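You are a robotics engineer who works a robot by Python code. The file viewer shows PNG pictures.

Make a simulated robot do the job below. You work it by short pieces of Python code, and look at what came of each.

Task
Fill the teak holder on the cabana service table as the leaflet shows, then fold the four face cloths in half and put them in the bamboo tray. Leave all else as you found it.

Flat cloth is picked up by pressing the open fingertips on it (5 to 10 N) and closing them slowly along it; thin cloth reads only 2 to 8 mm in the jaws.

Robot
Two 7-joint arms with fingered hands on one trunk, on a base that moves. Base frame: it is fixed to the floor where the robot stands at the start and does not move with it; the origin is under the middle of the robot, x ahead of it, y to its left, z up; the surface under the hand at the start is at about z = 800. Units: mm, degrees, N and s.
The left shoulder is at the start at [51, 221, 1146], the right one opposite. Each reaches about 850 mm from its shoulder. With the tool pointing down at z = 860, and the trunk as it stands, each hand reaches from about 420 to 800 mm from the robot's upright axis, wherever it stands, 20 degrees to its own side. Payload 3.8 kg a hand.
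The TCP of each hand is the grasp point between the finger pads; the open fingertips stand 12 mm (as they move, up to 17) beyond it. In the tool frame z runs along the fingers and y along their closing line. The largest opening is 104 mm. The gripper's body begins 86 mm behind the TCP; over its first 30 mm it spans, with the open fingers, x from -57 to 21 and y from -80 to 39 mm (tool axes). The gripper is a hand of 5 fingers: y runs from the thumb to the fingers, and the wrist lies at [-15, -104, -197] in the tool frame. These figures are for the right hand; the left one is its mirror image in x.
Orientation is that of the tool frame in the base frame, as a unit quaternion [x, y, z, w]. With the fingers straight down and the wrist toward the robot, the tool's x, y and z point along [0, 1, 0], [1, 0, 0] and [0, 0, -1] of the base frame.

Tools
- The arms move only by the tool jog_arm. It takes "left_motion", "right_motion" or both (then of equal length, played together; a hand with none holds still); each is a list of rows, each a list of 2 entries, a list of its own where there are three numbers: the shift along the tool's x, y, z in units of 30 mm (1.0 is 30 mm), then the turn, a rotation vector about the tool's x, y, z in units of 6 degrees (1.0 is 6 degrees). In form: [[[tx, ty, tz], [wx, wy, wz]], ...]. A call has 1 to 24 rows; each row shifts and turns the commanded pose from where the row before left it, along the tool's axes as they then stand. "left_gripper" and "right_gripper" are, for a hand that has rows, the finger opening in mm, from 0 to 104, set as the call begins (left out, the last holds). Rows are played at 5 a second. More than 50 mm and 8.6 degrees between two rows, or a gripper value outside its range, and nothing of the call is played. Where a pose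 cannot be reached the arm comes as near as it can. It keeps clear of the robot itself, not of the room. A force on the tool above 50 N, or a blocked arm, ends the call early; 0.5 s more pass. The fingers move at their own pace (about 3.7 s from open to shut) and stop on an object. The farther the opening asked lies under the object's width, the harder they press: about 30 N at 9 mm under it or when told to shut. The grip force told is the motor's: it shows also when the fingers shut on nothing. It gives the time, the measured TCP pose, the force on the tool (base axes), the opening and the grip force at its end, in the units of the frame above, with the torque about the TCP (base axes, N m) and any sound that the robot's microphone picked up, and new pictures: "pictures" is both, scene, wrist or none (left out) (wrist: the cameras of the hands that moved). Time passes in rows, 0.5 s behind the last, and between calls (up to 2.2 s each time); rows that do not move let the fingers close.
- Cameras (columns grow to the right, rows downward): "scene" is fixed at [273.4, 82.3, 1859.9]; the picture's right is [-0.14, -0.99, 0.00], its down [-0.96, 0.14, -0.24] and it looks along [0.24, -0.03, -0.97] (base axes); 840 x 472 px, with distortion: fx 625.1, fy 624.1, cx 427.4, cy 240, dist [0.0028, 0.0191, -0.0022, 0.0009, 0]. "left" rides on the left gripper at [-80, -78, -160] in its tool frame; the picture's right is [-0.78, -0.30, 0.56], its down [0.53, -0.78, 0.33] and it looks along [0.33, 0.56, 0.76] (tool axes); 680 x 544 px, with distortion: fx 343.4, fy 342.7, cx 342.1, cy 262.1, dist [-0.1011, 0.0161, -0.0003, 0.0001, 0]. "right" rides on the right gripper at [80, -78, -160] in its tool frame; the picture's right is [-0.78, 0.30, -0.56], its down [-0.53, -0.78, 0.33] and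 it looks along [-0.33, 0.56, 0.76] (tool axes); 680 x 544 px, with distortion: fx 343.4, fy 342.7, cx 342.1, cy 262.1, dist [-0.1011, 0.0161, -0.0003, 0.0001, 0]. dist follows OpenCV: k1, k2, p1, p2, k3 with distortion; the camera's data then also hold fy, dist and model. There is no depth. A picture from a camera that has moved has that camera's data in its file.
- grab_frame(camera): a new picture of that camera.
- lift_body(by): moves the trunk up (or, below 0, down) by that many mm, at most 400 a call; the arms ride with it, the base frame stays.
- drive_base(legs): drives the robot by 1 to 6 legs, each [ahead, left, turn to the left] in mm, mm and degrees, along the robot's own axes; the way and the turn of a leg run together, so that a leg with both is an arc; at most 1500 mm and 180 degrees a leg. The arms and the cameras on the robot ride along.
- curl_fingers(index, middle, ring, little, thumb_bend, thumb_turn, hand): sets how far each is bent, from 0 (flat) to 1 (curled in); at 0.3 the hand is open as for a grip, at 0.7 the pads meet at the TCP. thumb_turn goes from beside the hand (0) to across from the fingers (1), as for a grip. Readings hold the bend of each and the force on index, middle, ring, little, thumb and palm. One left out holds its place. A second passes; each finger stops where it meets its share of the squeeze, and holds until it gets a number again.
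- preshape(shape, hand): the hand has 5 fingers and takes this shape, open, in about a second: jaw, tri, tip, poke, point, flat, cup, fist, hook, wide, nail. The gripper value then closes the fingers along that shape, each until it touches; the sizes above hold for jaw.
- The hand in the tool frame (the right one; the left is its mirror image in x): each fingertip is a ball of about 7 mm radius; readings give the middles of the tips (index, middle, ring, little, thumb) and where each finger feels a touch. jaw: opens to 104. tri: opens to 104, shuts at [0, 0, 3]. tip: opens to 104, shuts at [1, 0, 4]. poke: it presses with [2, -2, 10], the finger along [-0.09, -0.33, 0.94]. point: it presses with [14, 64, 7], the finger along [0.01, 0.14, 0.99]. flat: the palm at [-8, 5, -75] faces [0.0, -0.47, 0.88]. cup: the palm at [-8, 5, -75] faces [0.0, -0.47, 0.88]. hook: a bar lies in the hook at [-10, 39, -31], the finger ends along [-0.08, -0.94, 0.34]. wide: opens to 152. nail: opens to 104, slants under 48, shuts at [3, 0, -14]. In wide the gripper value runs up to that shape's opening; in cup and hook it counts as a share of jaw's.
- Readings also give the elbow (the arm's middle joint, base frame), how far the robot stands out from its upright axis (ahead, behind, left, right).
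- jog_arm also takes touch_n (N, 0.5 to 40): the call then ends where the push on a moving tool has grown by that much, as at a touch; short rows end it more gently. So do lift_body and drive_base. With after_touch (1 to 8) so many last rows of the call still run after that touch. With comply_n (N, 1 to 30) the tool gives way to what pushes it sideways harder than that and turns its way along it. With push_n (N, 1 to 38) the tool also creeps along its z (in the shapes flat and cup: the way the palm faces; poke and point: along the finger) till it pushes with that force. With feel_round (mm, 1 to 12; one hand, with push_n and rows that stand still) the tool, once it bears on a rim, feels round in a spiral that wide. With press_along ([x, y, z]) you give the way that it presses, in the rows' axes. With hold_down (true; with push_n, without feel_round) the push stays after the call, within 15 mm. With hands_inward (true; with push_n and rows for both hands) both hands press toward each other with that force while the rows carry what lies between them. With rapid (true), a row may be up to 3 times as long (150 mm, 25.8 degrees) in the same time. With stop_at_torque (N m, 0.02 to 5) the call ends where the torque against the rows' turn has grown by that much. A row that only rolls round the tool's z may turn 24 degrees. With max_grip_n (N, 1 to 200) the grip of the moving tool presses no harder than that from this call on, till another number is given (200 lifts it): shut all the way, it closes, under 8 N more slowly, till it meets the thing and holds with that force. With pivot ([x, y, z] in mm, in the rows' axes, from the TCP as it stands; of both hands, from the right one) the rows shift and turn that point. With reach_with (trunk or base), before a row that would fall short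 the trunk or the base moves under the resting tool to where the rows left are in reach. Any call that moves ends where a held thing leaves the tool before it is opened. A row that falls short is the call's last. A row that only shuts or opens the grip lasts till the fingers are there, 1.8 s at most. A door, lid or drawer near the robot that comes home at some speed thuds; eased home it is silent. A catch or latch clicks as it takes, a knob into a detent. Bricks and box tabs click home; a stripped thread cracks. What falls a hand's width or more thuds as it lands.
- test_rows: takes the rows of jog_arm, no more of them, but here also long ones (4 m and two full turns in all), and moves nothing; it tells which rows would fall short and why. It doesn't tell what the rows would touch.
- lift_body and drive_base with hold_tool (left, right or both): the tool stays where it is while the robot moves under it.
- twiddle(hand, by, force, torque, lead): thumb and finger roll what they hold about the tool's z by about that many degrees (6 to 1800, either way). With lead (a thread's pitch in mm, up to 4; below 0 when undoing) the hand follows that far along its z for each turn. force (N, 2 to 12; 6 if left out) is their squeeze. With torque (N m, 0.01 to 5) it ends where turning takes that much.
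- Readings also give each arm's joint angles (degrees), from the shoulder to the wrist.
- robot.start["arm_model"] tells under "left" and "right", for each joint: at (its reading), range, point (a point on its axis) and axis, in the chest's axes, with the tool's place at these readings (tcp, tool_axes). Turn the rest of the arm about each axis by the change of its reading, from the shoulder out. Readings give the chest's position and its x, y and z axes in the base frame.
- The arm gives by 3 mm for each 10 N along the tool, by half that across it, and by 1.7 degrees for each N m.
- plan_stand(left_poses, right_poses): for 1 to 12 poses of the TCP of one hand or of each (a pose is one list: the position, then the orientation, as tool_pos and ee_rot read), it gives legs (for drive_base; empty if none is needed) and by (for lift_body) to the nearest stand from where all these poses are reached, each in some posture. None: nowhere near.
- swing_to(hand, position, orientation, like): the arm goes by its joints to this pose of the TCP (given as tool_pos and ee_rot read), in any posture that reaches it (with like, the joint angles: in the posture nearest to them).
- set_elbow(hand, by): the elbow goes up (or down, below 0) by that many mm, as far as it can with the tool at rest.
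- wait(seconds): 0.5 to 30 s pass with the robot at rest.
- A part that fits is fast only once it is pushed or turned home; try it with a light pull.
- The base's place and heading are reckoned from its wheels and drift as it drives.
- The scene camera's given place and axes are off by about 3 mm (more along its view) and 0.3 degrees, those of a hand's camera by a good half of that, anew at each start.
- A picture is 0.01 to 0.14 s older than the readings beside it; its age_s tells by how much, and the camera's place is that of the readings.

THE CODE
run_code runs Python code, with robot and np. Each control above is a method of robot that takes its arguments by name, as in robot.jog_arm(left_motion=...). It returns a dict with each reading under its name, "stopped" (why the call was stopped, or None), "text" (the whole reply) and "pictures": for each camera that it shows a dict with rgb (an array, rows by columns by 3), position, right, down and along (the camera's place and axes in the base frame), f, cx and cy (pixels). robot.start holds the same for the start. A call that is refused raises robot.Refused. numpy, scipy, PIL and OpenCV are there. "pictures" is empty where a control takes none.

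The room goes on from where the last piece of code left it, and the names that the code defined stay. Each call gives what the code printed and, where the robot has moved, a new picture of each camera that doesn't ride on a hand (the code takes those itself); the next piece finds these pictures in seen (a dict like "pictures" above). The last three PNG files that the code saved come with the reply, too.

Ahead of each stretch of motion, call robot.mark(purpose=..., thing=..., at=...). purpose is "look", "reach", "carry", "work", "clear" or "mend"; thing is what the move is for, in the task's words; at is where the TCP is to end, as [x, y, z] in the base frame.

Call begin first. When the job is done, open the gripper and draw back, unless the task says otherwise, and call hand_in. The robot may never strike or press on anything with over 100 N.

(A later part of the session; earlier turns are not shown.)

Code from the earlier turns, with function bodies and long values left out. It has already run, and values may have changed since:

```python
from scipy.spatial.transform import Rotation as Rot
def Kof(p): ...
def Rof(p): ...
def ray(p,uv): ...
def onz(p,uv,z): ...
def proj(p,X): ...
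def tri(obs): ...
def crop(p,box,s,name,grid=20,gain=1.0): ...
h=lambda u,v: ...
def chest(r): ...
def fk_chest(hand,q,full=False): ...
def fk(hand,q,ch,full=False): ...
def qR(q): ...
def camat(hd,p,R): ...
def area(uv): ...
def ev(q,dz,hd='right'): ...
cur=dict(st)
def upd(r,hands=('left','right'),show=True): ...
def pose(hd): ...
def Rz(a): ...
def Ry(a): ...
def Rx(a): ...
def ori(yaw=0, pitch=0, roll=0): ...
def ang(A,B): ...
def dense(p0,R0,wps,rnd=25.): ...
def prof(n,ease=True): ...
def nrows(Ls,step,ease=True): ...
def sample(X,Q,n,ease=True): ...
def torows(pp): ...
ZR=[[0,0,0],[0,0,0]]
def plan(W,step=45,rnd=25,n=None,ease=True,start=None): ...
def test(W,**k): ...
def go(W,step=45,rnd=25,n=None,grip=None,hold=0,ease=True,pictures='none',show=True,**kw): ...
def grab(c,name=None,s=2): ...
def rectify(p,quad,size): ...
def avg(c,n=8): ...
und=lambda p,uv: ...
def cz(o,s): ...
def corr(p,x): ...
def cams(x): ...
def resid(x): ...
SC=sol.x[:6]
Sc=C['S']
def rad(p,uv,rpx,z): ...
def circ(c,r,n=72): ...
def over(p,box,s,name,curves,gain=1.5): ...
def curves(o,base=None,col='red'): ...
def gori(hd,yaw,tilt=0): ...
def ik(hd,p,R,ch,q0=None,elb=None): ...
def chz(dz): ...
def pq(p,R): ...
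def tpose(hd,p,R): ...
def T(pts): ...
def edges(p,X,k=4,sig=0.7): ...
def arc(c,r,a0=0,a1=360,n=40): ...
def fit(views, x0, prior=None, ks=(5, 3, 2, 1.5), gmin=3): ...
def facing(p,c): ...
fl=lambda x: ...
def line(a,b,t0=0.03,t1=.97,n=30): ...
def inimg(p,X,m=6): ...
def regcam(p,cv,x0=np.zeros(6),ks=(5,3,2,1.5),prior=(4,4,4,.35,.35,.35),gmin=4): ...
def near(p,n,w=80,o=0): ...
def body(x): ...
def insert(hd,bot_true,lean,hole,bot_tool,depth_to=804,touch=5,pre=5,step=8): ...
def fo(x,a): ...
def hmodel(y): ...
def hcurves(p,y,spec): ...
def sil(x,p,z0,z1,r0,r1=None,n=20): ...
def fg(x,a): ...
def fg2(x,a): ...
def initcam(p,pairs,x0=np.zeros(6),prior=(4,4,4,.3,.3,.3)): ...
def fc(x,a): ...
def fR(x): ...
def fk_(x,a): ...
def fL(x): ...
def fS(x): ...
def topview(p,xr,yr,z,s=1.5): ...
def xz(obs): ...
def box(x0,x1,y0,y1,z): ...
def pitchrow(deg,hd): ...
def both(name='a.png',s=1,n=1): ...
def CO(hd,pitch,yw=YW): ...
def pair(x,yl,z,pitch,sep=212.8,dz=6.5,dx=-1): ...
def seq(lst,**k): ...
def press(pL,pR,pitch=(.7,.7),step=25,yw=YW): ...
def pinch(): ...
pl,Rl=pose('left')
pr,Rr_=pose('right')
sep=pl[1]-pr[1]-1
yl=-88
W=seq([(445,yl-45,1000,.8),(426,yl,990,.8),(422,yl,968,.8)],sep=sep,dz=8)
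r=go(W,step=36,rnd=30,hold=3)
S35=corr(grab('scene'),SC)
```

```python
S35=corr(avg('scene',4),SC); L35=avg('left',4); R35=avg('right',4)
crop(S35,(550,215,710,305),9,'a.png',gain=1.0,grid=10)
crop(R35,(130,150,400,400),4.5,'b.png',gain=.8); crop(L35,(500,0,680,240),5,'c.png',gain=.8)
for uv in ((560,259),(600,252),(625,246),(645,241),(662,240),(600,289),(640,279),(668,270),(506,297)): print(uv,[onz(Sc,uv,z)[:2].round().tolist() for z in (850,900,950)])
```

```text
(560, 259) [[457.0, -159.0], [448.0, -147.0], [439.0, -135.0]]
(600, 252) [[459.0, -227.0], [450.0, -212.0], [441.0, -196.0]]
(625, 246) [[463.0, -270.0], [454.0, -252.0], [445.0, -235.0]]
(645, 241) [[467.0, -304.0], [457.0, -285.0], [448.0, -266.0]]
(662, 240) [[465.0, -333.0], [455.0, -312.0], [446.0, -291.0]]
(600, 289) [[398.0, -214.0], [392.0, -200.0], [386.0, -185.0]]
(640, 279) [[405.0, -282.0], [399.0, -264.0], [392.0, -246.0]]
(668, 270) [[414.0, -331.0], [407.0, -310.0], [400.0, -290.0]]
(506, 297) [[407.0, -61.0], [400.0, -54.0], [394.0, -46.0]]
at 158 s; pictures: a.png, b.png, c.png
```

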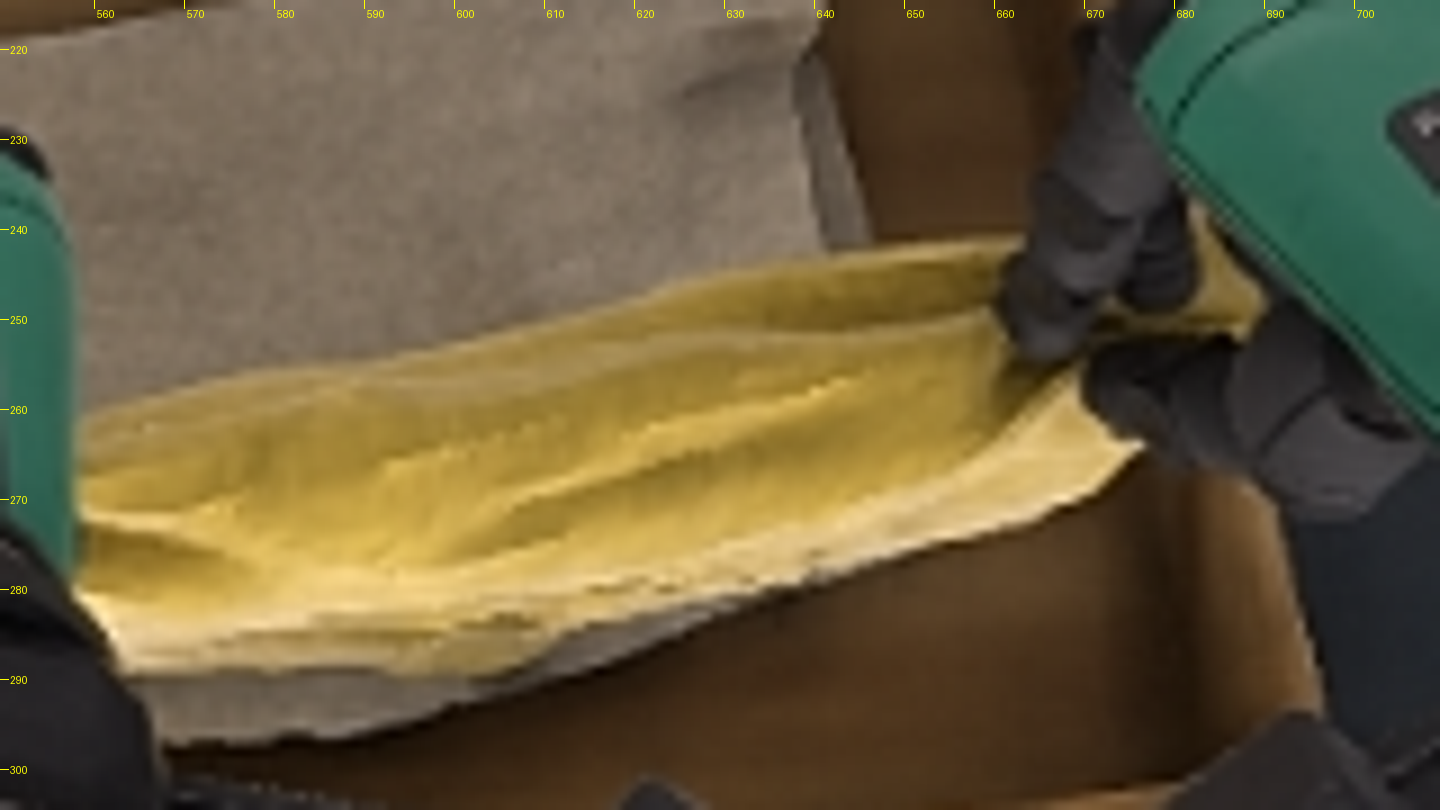

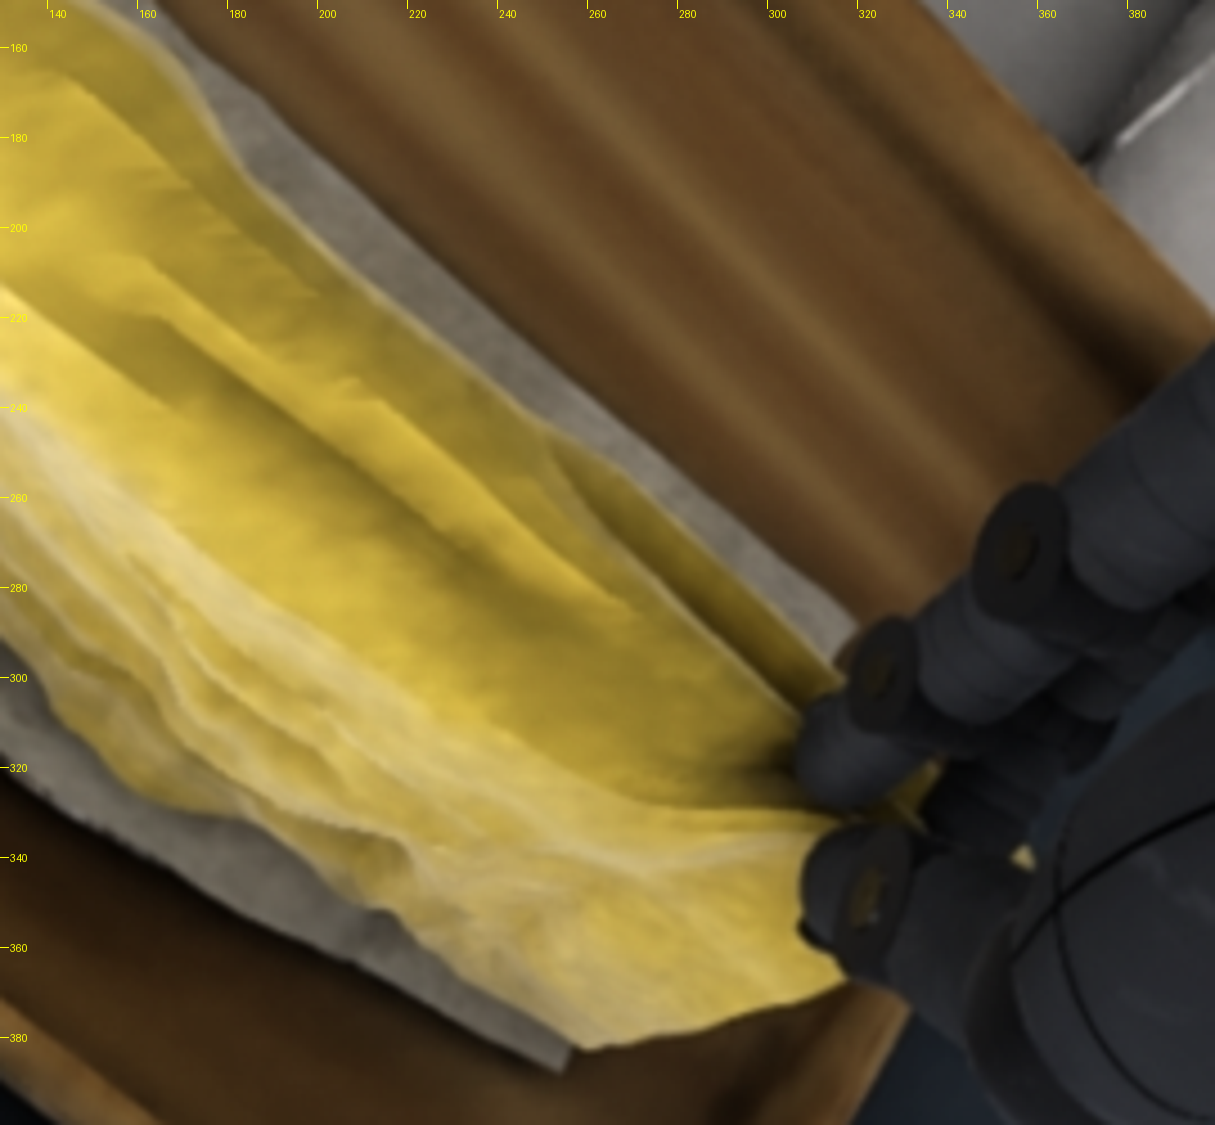

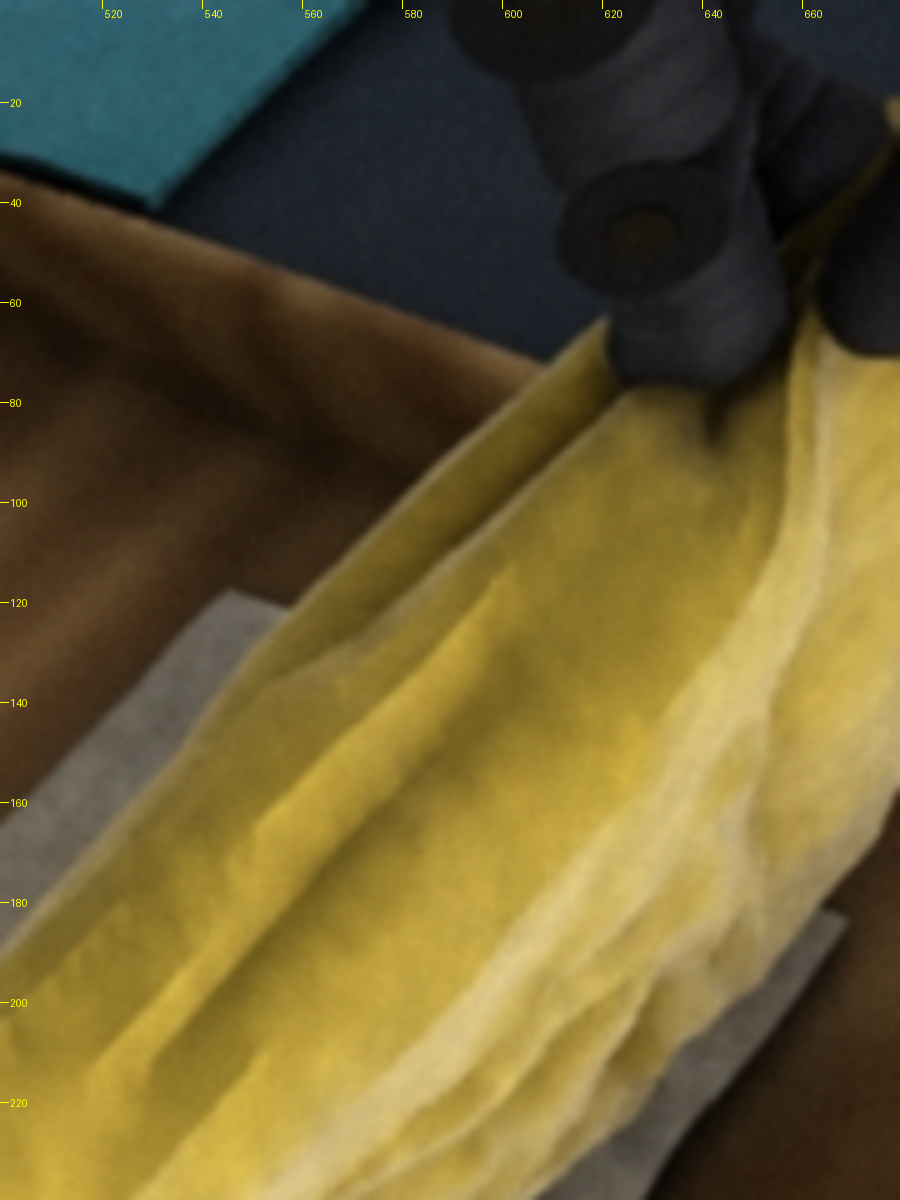

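```python
W=seq([(400,yl,951,.8),(399,yl,938,.8),(430,yl,922,-2),(478,yl,870,-8),(508,yl,847,-14),(517,yl,844,-15)],sep=202,dz=7)
r=test(W,step=14,rnd=8); assert 'every row' in r['text']
r=go(W,step=14,rnd=8,hold=2); print(cur['left_elbow'],cur['right_elbow'])
L36,R36=both(s=1.3,n=2)
S36=corr(grab('scene'),SC); crop(S36,(430,100,730,360),4.5,'b.png',gain=1.3)
```

```text
16 rows: every row is in reach
left fingertips at the last pose, as now bent (base frame): [[517.0, -100.0, 841.0], [519.0, -80.0, 840.0], [535.0, -63.0, 908.0], [538.0, -51.0, 913.0], [503.0, -87.0, 846.0]]
right fingertips at the last pose, as now bent (base frame): [[515.0, -281.0, 847.0], [519.0, -299.0, 847.0], [534.0, -316.0, 914.0], [536.0, -328.0, 918.0], [503.0, -292.0, 853.0]]
t 162.0 stopped: None | base [-4.6, -373.7, -0.1] chest [-18.4, -372.0, 1248.3]
  left {'tool_pos': [517.3, -88.9, 844.1], 'contact_force': [0.0, -1.7, -0.2], 'moment': [0.02, -0.02, 0.03], 'opening': 0.0, 'finger_force': 23.9, 'finger forces': [0.0, 0.0, 0.0, 0.0, 0.0, 0.0], 'joint angles': [27.2, 33.4, -19.0, 85.1, 40.3, -76.6, 1.6]}
  right {'tool_pos': [516.1, -290.9, 850.9], 'contact_force': [-0.6, 1.5, 0.3], 'moment': [0.07, -0.08, -0.01], 'opening': 0.0, 'finger_force': 29.7, 'finger forces': [0.0, 0.0, 0.0, 0.0, 0.1, 0.1], 'joint angles': [59.0, 4.5, -71.0, 66.1, 39.2, -71.2, 47.8]}
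[149.1, 2.0, 1030.9] [270.9, -588.1, 1091.0]
at 162 s; pictures: scene, a.png, b.png
```

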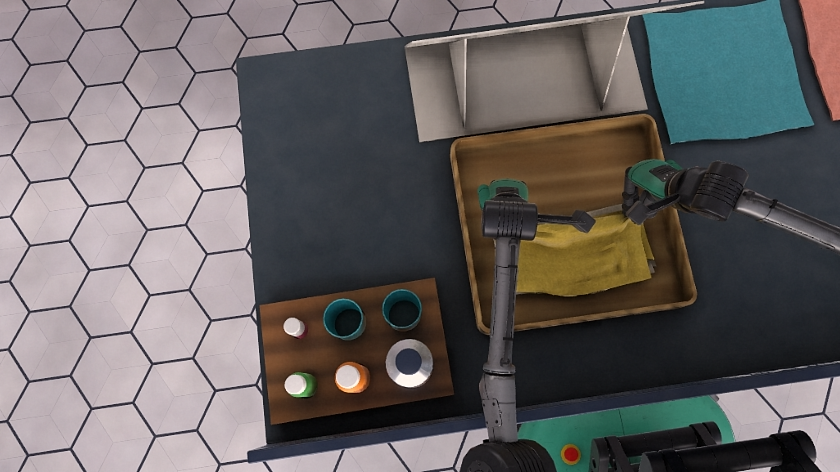

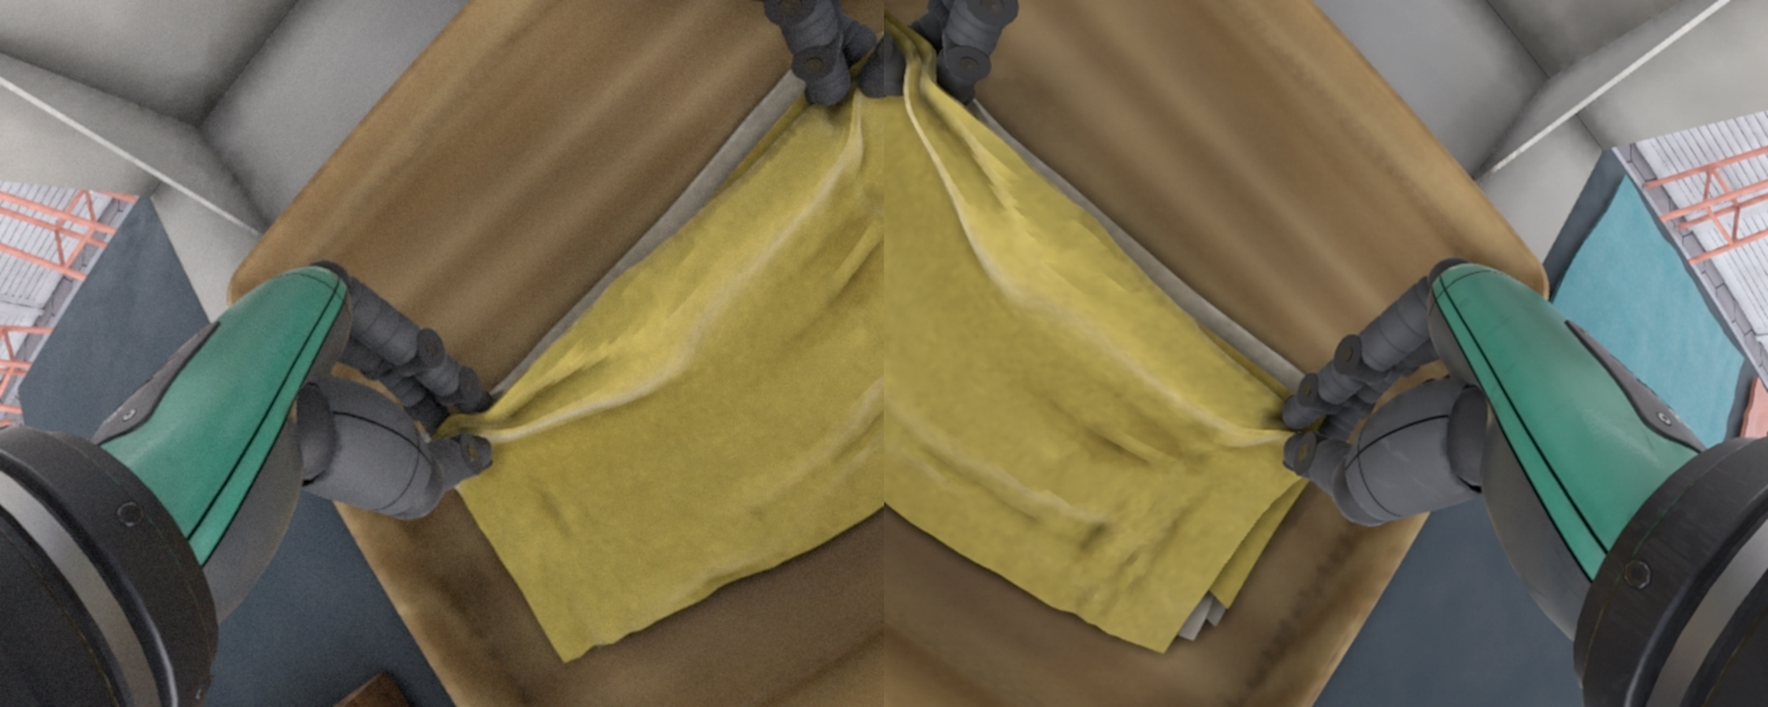

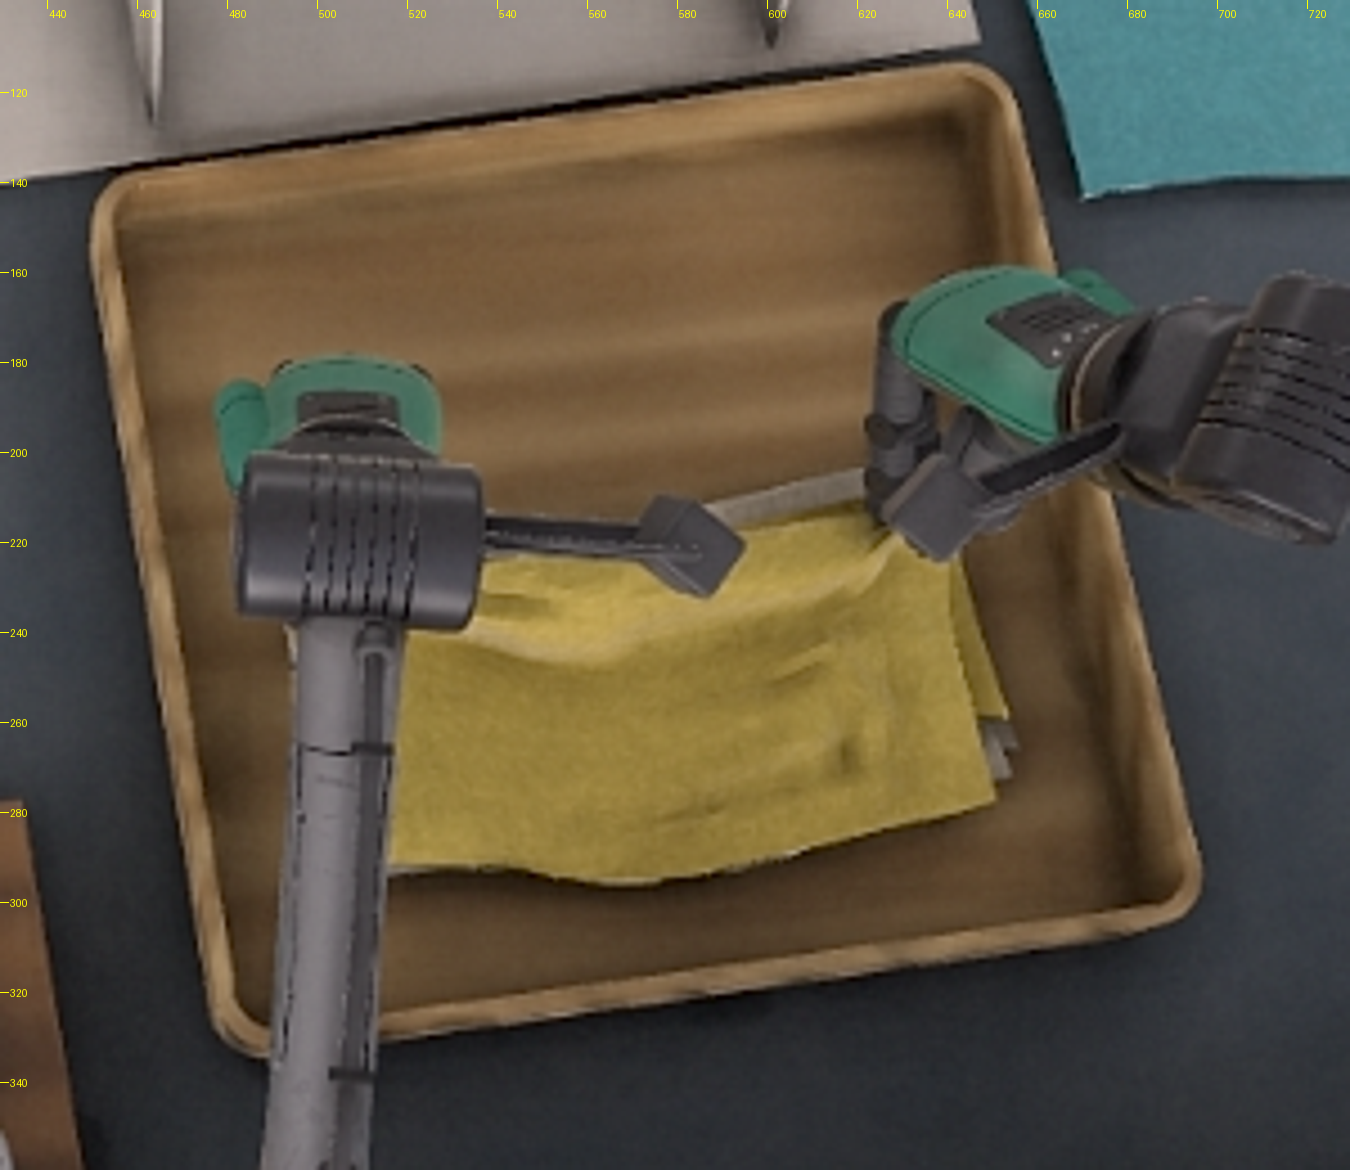

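```python
robot.mark(purpose='work',thing='yellow face cloth (fold)',at=[533,-89,845])
W=seq([(533,yl,845,-15)],sep=202,dz=7); W['right'][0]=(W['right'][0][0]+[3,-1,0],W['right'][0][1]); W['left'][0]=(W['left'][0][0]+[-2,-1,0],W['left'][0][1])
r=go(W,step=6,hold=1)
L37,R37=both(s=1.3,n=2)
S37=corr(grab('scene'),SC); crop(S37,(430,100,730,360),4.5,'b.png',gain=1.3)
```

```text
t 163.4 stopped: None | base [-4.6, -373.6, -0.1] chest [-18.2, -372.0, 1248.3]
  left {'tool_pos': [531.5, -89.1, 845.3], 'contact_force': [0.1, -1.9, 0.0], 'moment': [0.03, 0.0, 0.03], 'opening': 0.0, 'finger_force': 23.8, 'finger forces': [0.1, 0.0, 0.1, 0.0, 0.0, 0.0], 'joint angles': [30.2, 32.1, -19.8, 81.4, 40.0, -76.3, 0.5]}
  right {'tool_pos': [535.1, -290.8, 852.1], 'contact_force': [-0.6, 1.6, 0.2], 'moment': [0.07, -0.08, 0.0], 'opening': 0.0, 'finger_force': 30.7, 'finger forces': [0.0, 0.1, 0.0, 0.1, 0.0, 0.0], 'joint angles': [60.6, 1.9, -70.4, 60.0, 39.7, -69.6, 45.0]}
at 163 s; pictures: scene, a.png, b.png
```

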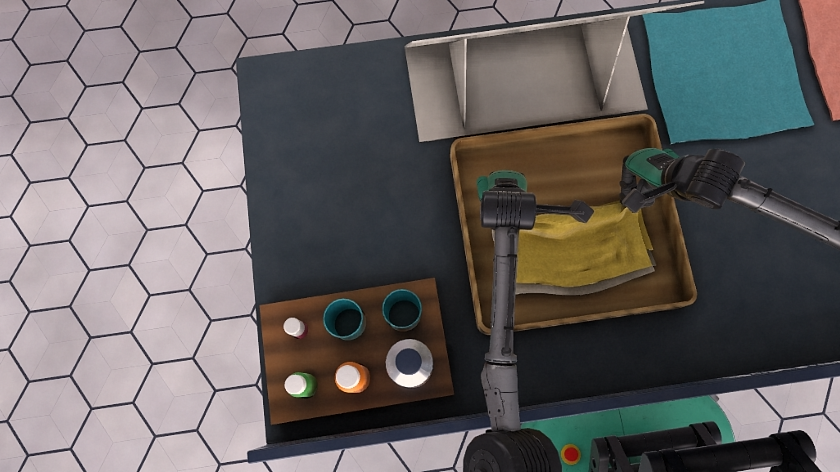

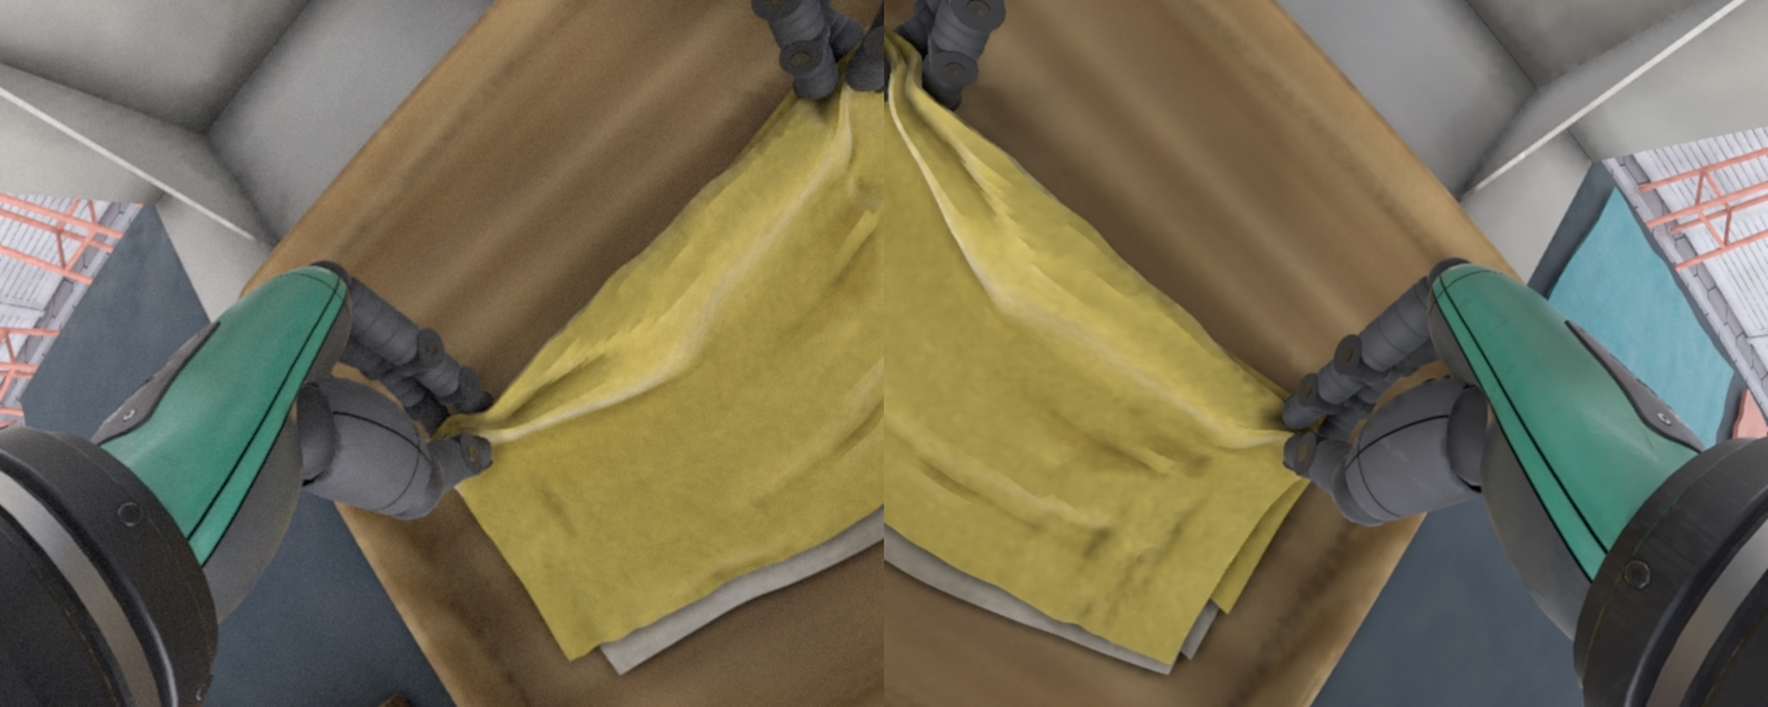

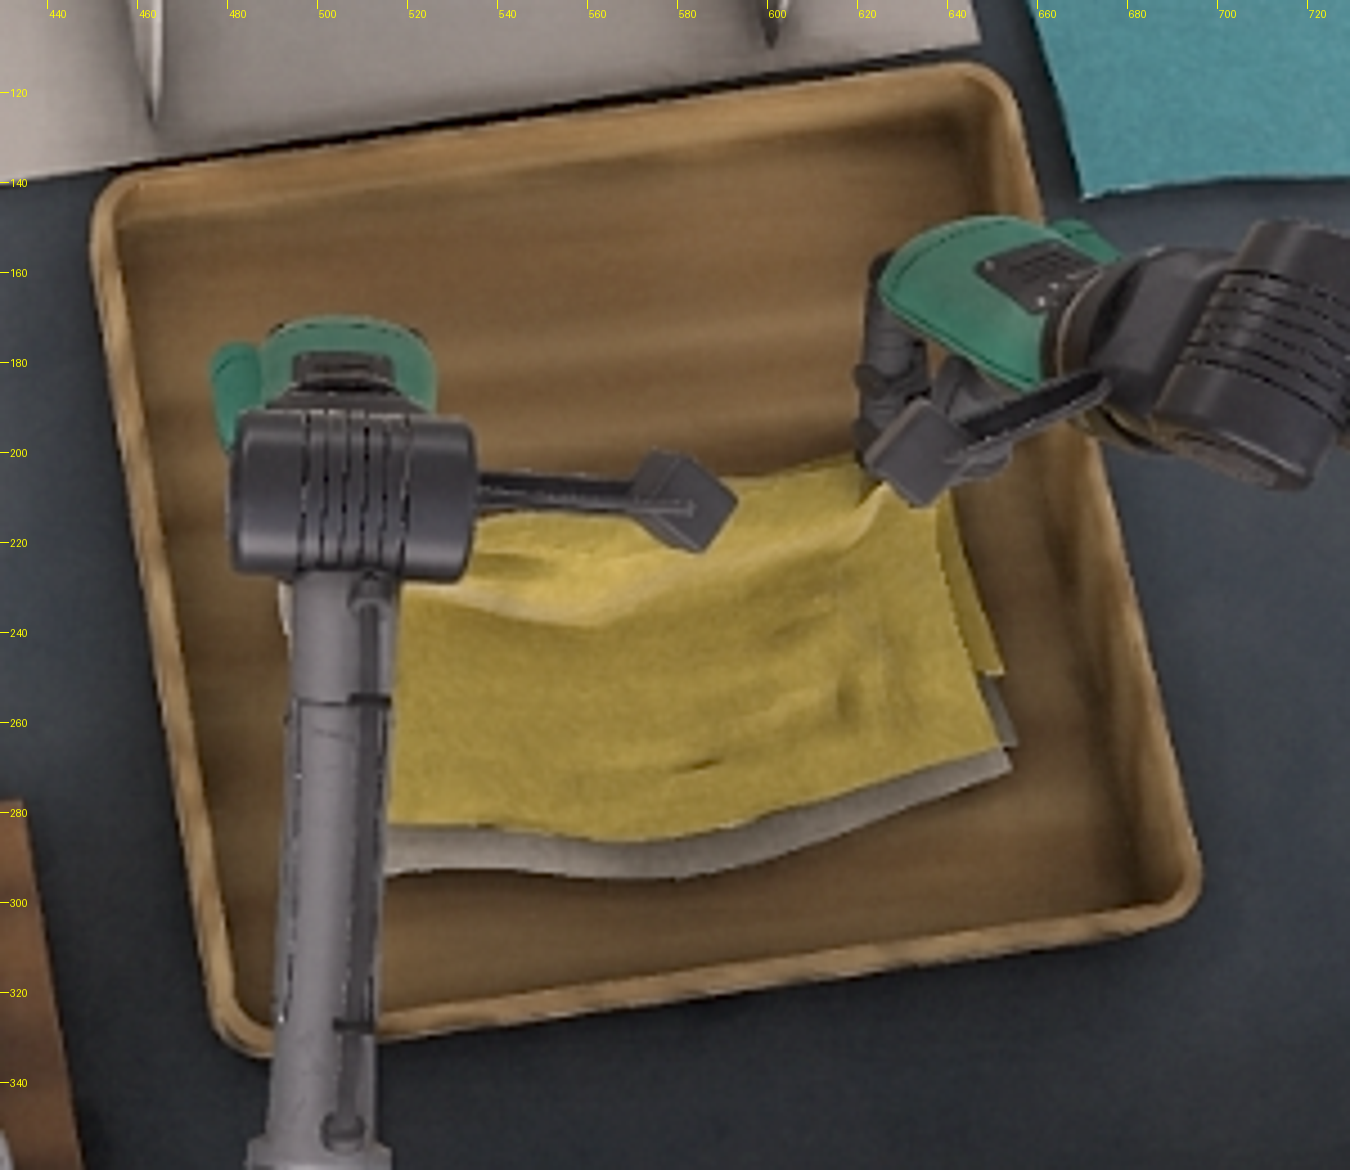

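```python
import inspect
print(pose('left'),pose('right'))
print({k:(v if not isinstance(v,dict) else '...') for k,v in cur.items() if k not in('text','pictures')})
crop(corr(grab('scene'),SC),(430,100,730,360),4.5,'b.png',gain=1.3)
both('a.png',1,3)
```

```text
(array([531.5, -89.1, 845.3]), array([[ 0.2,  0.9, -0.3],
       [ 1. , -0.2,  0. ],
       [-0. , -0.2, -1. ]])) (array([ 535.1, -290.8,  852.1]), array([[-0.2,  0.9, -0.3],
       [ 1. ,  0.2, -0. ],
       [ 0. , -0.3, -1. ]]))
{'stopped': None, 't': 163.4, 'left_tool_pos': [531.5, -89.1, 845.3], 'left_ee_rot': [0.772, 0.623, -0.098, -0.082], 'left_contact_force': [0.1, -1.9, 0.0], 'left_moment': [0.03, 0.0, 0.03], 'left_opening': 0.0, 'left_finger_force': 23.8, 'left_shape': 'tri', 'left_bend': [0.7, 0.71, 1.0, 1.0, 0.66, 1.0], 'left_finger forces': [0.1, 0.0, 0.1, 0.0, 0.0, 0.0], 'left_fingertips': [[-10.7, 2.1, 3.2], [8.6, 1.0, 4.3], [24.5, -3.3, -64.7], [36.7, -5.7, -70.2], [-2.5, -13.7, 3.0]], 'left_joint angles': [30.2, 32.1, -19.8, 81.4, 40.0, -76.3, 0.5], 'left_elbow': [161.0, -4.0, 1035.1], 'right_tool_pos': [535.1, -290.8, 852.1], 'right_ee_rot': [0.625, 0.77, -0.082, -0.099], 'right_contact_force': [-0.6, 1.6, 0.2], 'right_moment': [0.07, -0.08, 0.0], 'right_opening': 0.0, 'right_finger_force': 30.7, 'right_shape': 'tri', 'right_bend': [0.7, 0.72, 1.0, 1.0, 0.65, 1.0], 'right_finger forces': [0.0, 0.1, 0.0, 0.1, 0.0, 0.0], 'right_fingertips': [[9.8, 2.2, 4.2], [-8.7, 1.4, 3.2], [-24.4, -4.2, -64.0], [-36.5, -5.7, -70.1], [1.6, -12.8, 2.6]], 'right_joint angles': [60.6, 1.9, -70.4, 60.0, 39.7, -69.6, 45.0], 'right_elbow': [274.0, -574.1, 1097.9], 'trunk travel left (down, up)': [-319.0, 137.0], 'robot x, y, heading': [-4.6, -373.6, -0.1], 'stands out': [600.0, 360.0, 440.0, 340.0], 'chest position':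 [-18.2, -372.0, 1248.3], 'chest axes': [[0.9987, 0.0023, -0.0512], [-0.0023, 1.0, -0.0001], [0.0512, 0.0002, 0.9987]], 'arm_model': '...', "right joints allow a turn about the tool's z of": [50.0, -60.0], "left joints allow a turn about the tool's z of": [60.0, -120.0], 'left_mean force': [0.0, -1.73, -0.24], 'left_touch': [[-6.9, 11.7, 4.1], [6.4, 12.1, 3.0], None, None, [0.3, -12.2, 3.3]], 'right_mean force': [-0.45, 1.57, 0.11], 'stopped in row 8 (left hand)': "the force on the tool changed by as much as was asked; the commanded pose now lies on the row's line, as far along as the tool got", 'right_touch': [[8.1, 29.2, 4.2], [-7.5, 29.8, 3.5], None, None, [0.1, -29.0, 1.0]], 'stopped in row 8 (right hand)': "the force on the tool changed by as much as was asked; the commanded pose now lies on the row's line, as far along as the tool got", 'stopped in row 4 (left hand)': 'the held thing left the tool; the commanded pose is now the measured one'}
at 163 s; pictures: b.png, a.png
```

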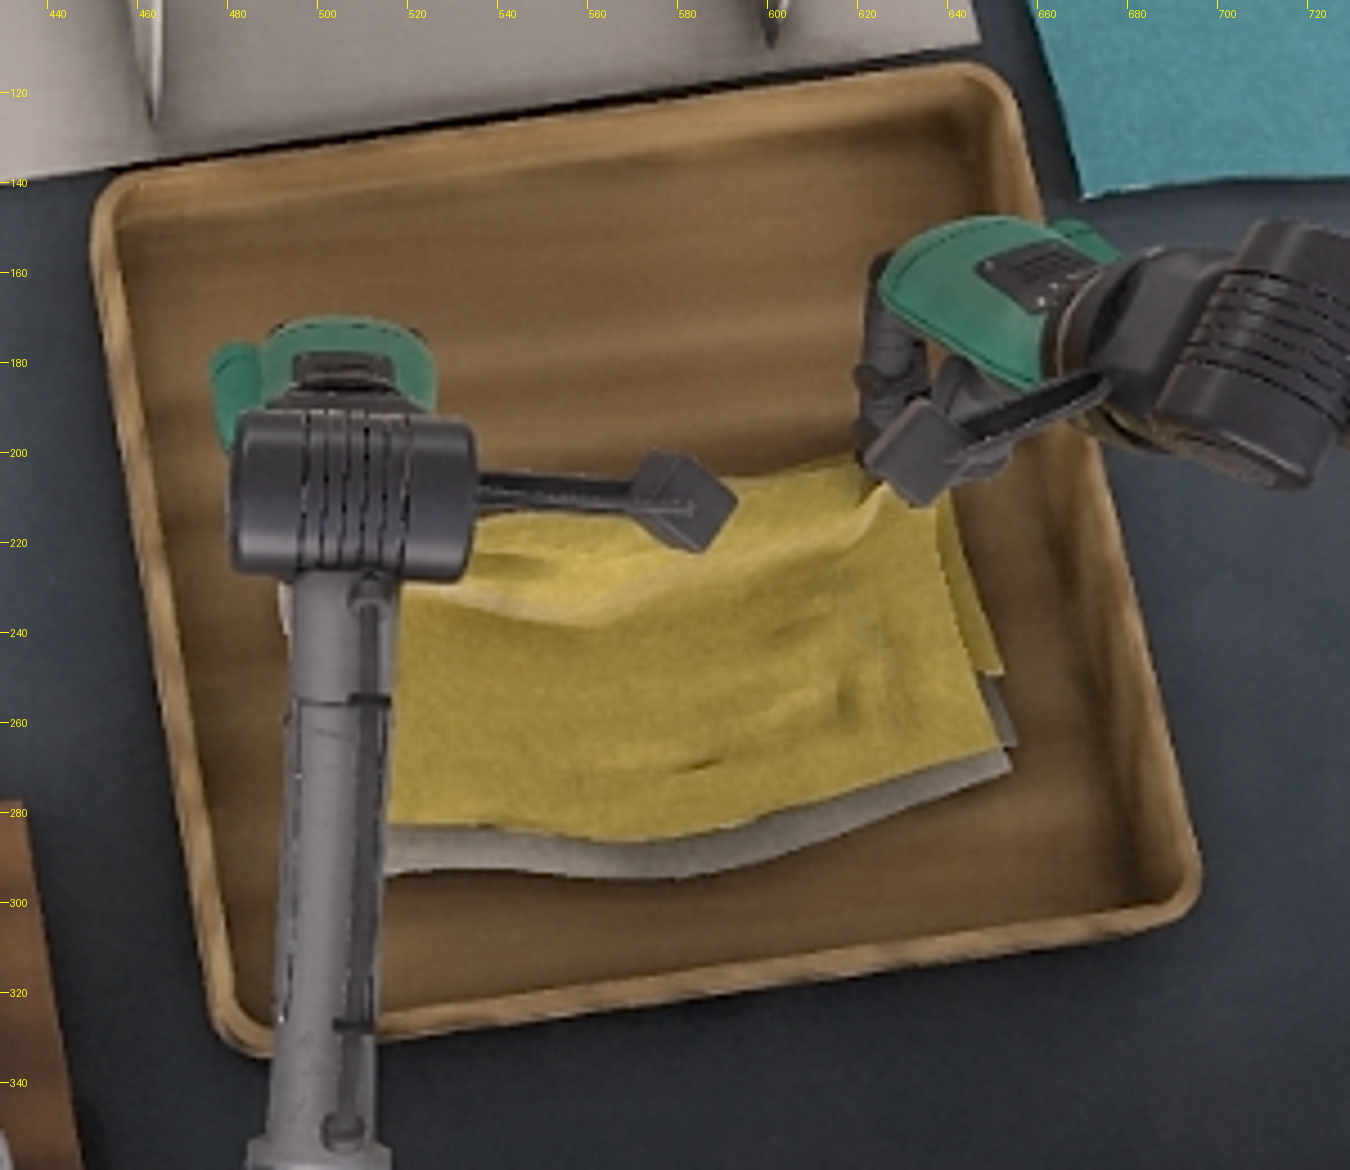

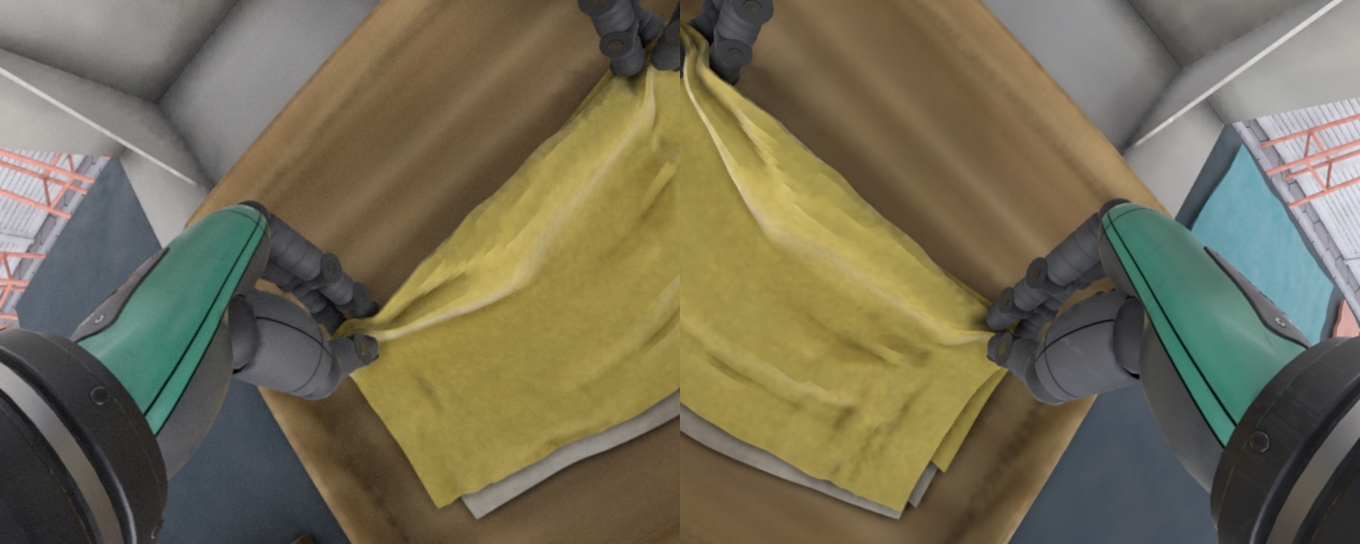

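```python
pl,Rl=pose('left'); pr,Rr=pose('right')
robot.mark(purpose='clear',thing='yellow face cloth',at=[545,-90,930])
r=go({'left':[(pl+[1,-1.5,-1],Rl)],'right':[(pr+[1,1.5,-1],Rr)]},n=1,grip={'left':26,'right':26},hold=4)
both('a.png',1,3)
crop(corr(grab('scene'),SC),(430,100,730,360),4.5,'b.png',gain=1.3)
```

```text
t 164.8 stopped: None | base [-4.6, -373.7, -0.1] chest [-18.3, -372.0, 1248.3]
  left {'tool_pos': [532.7, -89.9, 844.4], 'contact_force': [-0.3, 0.1, 0.1], 'moment': [-0.02, -0.04, 0.01], 'opening': 27.8, 'finger_force': 0.0, 'finger forces': [0.0, 0.2, 0.1, 0.0, 0.0, 0.0], 'joint angles': [30.5, 31.8, -19.8, 80.6, 40.4, -76.1, 0.1]}
  right {'tool_pos': [536.3, -290.0, 851.0], 'contact_force': [-0.3, -0.3, 0.0], 'moment': [0.06, -0.07, 0.0], 'opening': 29.4, 'finger_force': 0.1, 'finger forces': [0.1, 0.1, 0.0, 0.0, 0.1, 0.0], 'joint angles': [60.6, 1.4, -70.4, 59.1, 39.7, -69.3, 44.8]}
at 165 s; pictures: scene, a.png, b.png
```

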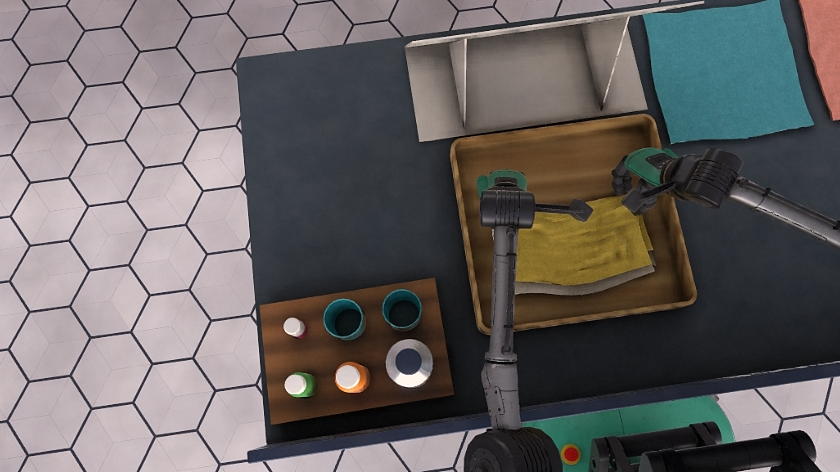

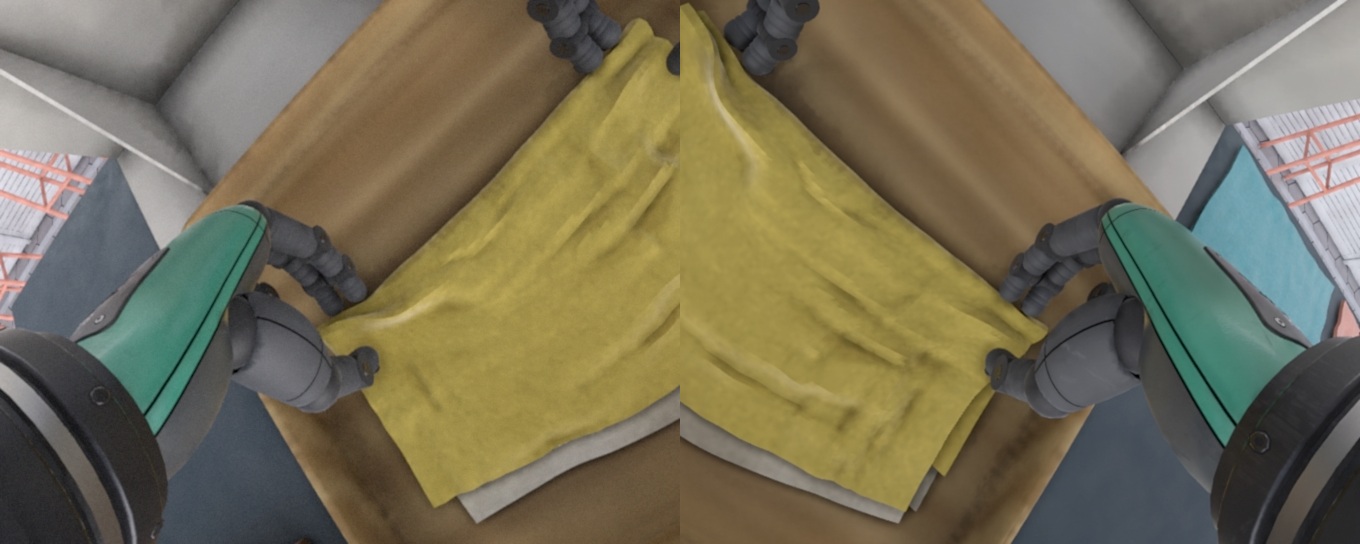

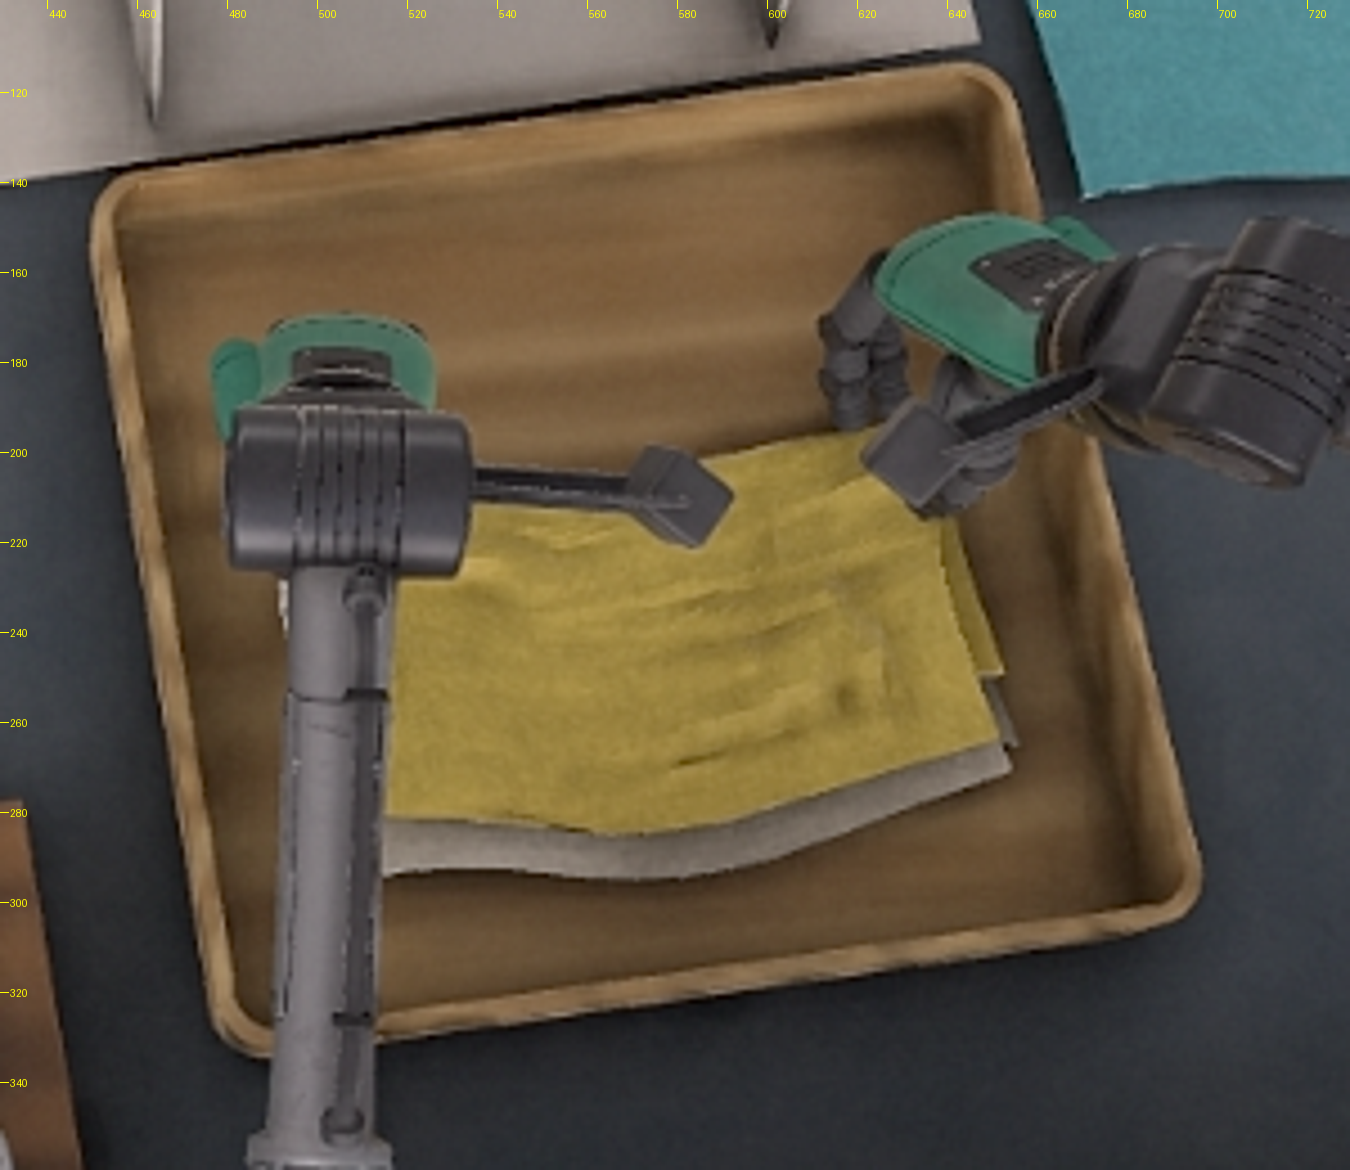

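```python
P=pair(775,-436,815,0.7)
def pl7(p,R): return list(map(float,p))+Rot.from_matrix(R).as_quat().tolist()
P2=pair(700,-436,1000,0.7)
print(robot.plan_stand(left_poses=[pl7(*P['left']),pl7(*P2['left'])],right_poses=[pl7(*P['right']),pl7(*P2['right'])]))
```

```text
{'stopped': None, 'text': 'legs: None\nby: None', 'legs': None, 'by': None, 'pictures': {}}
at 165 s; pictures: scene
```

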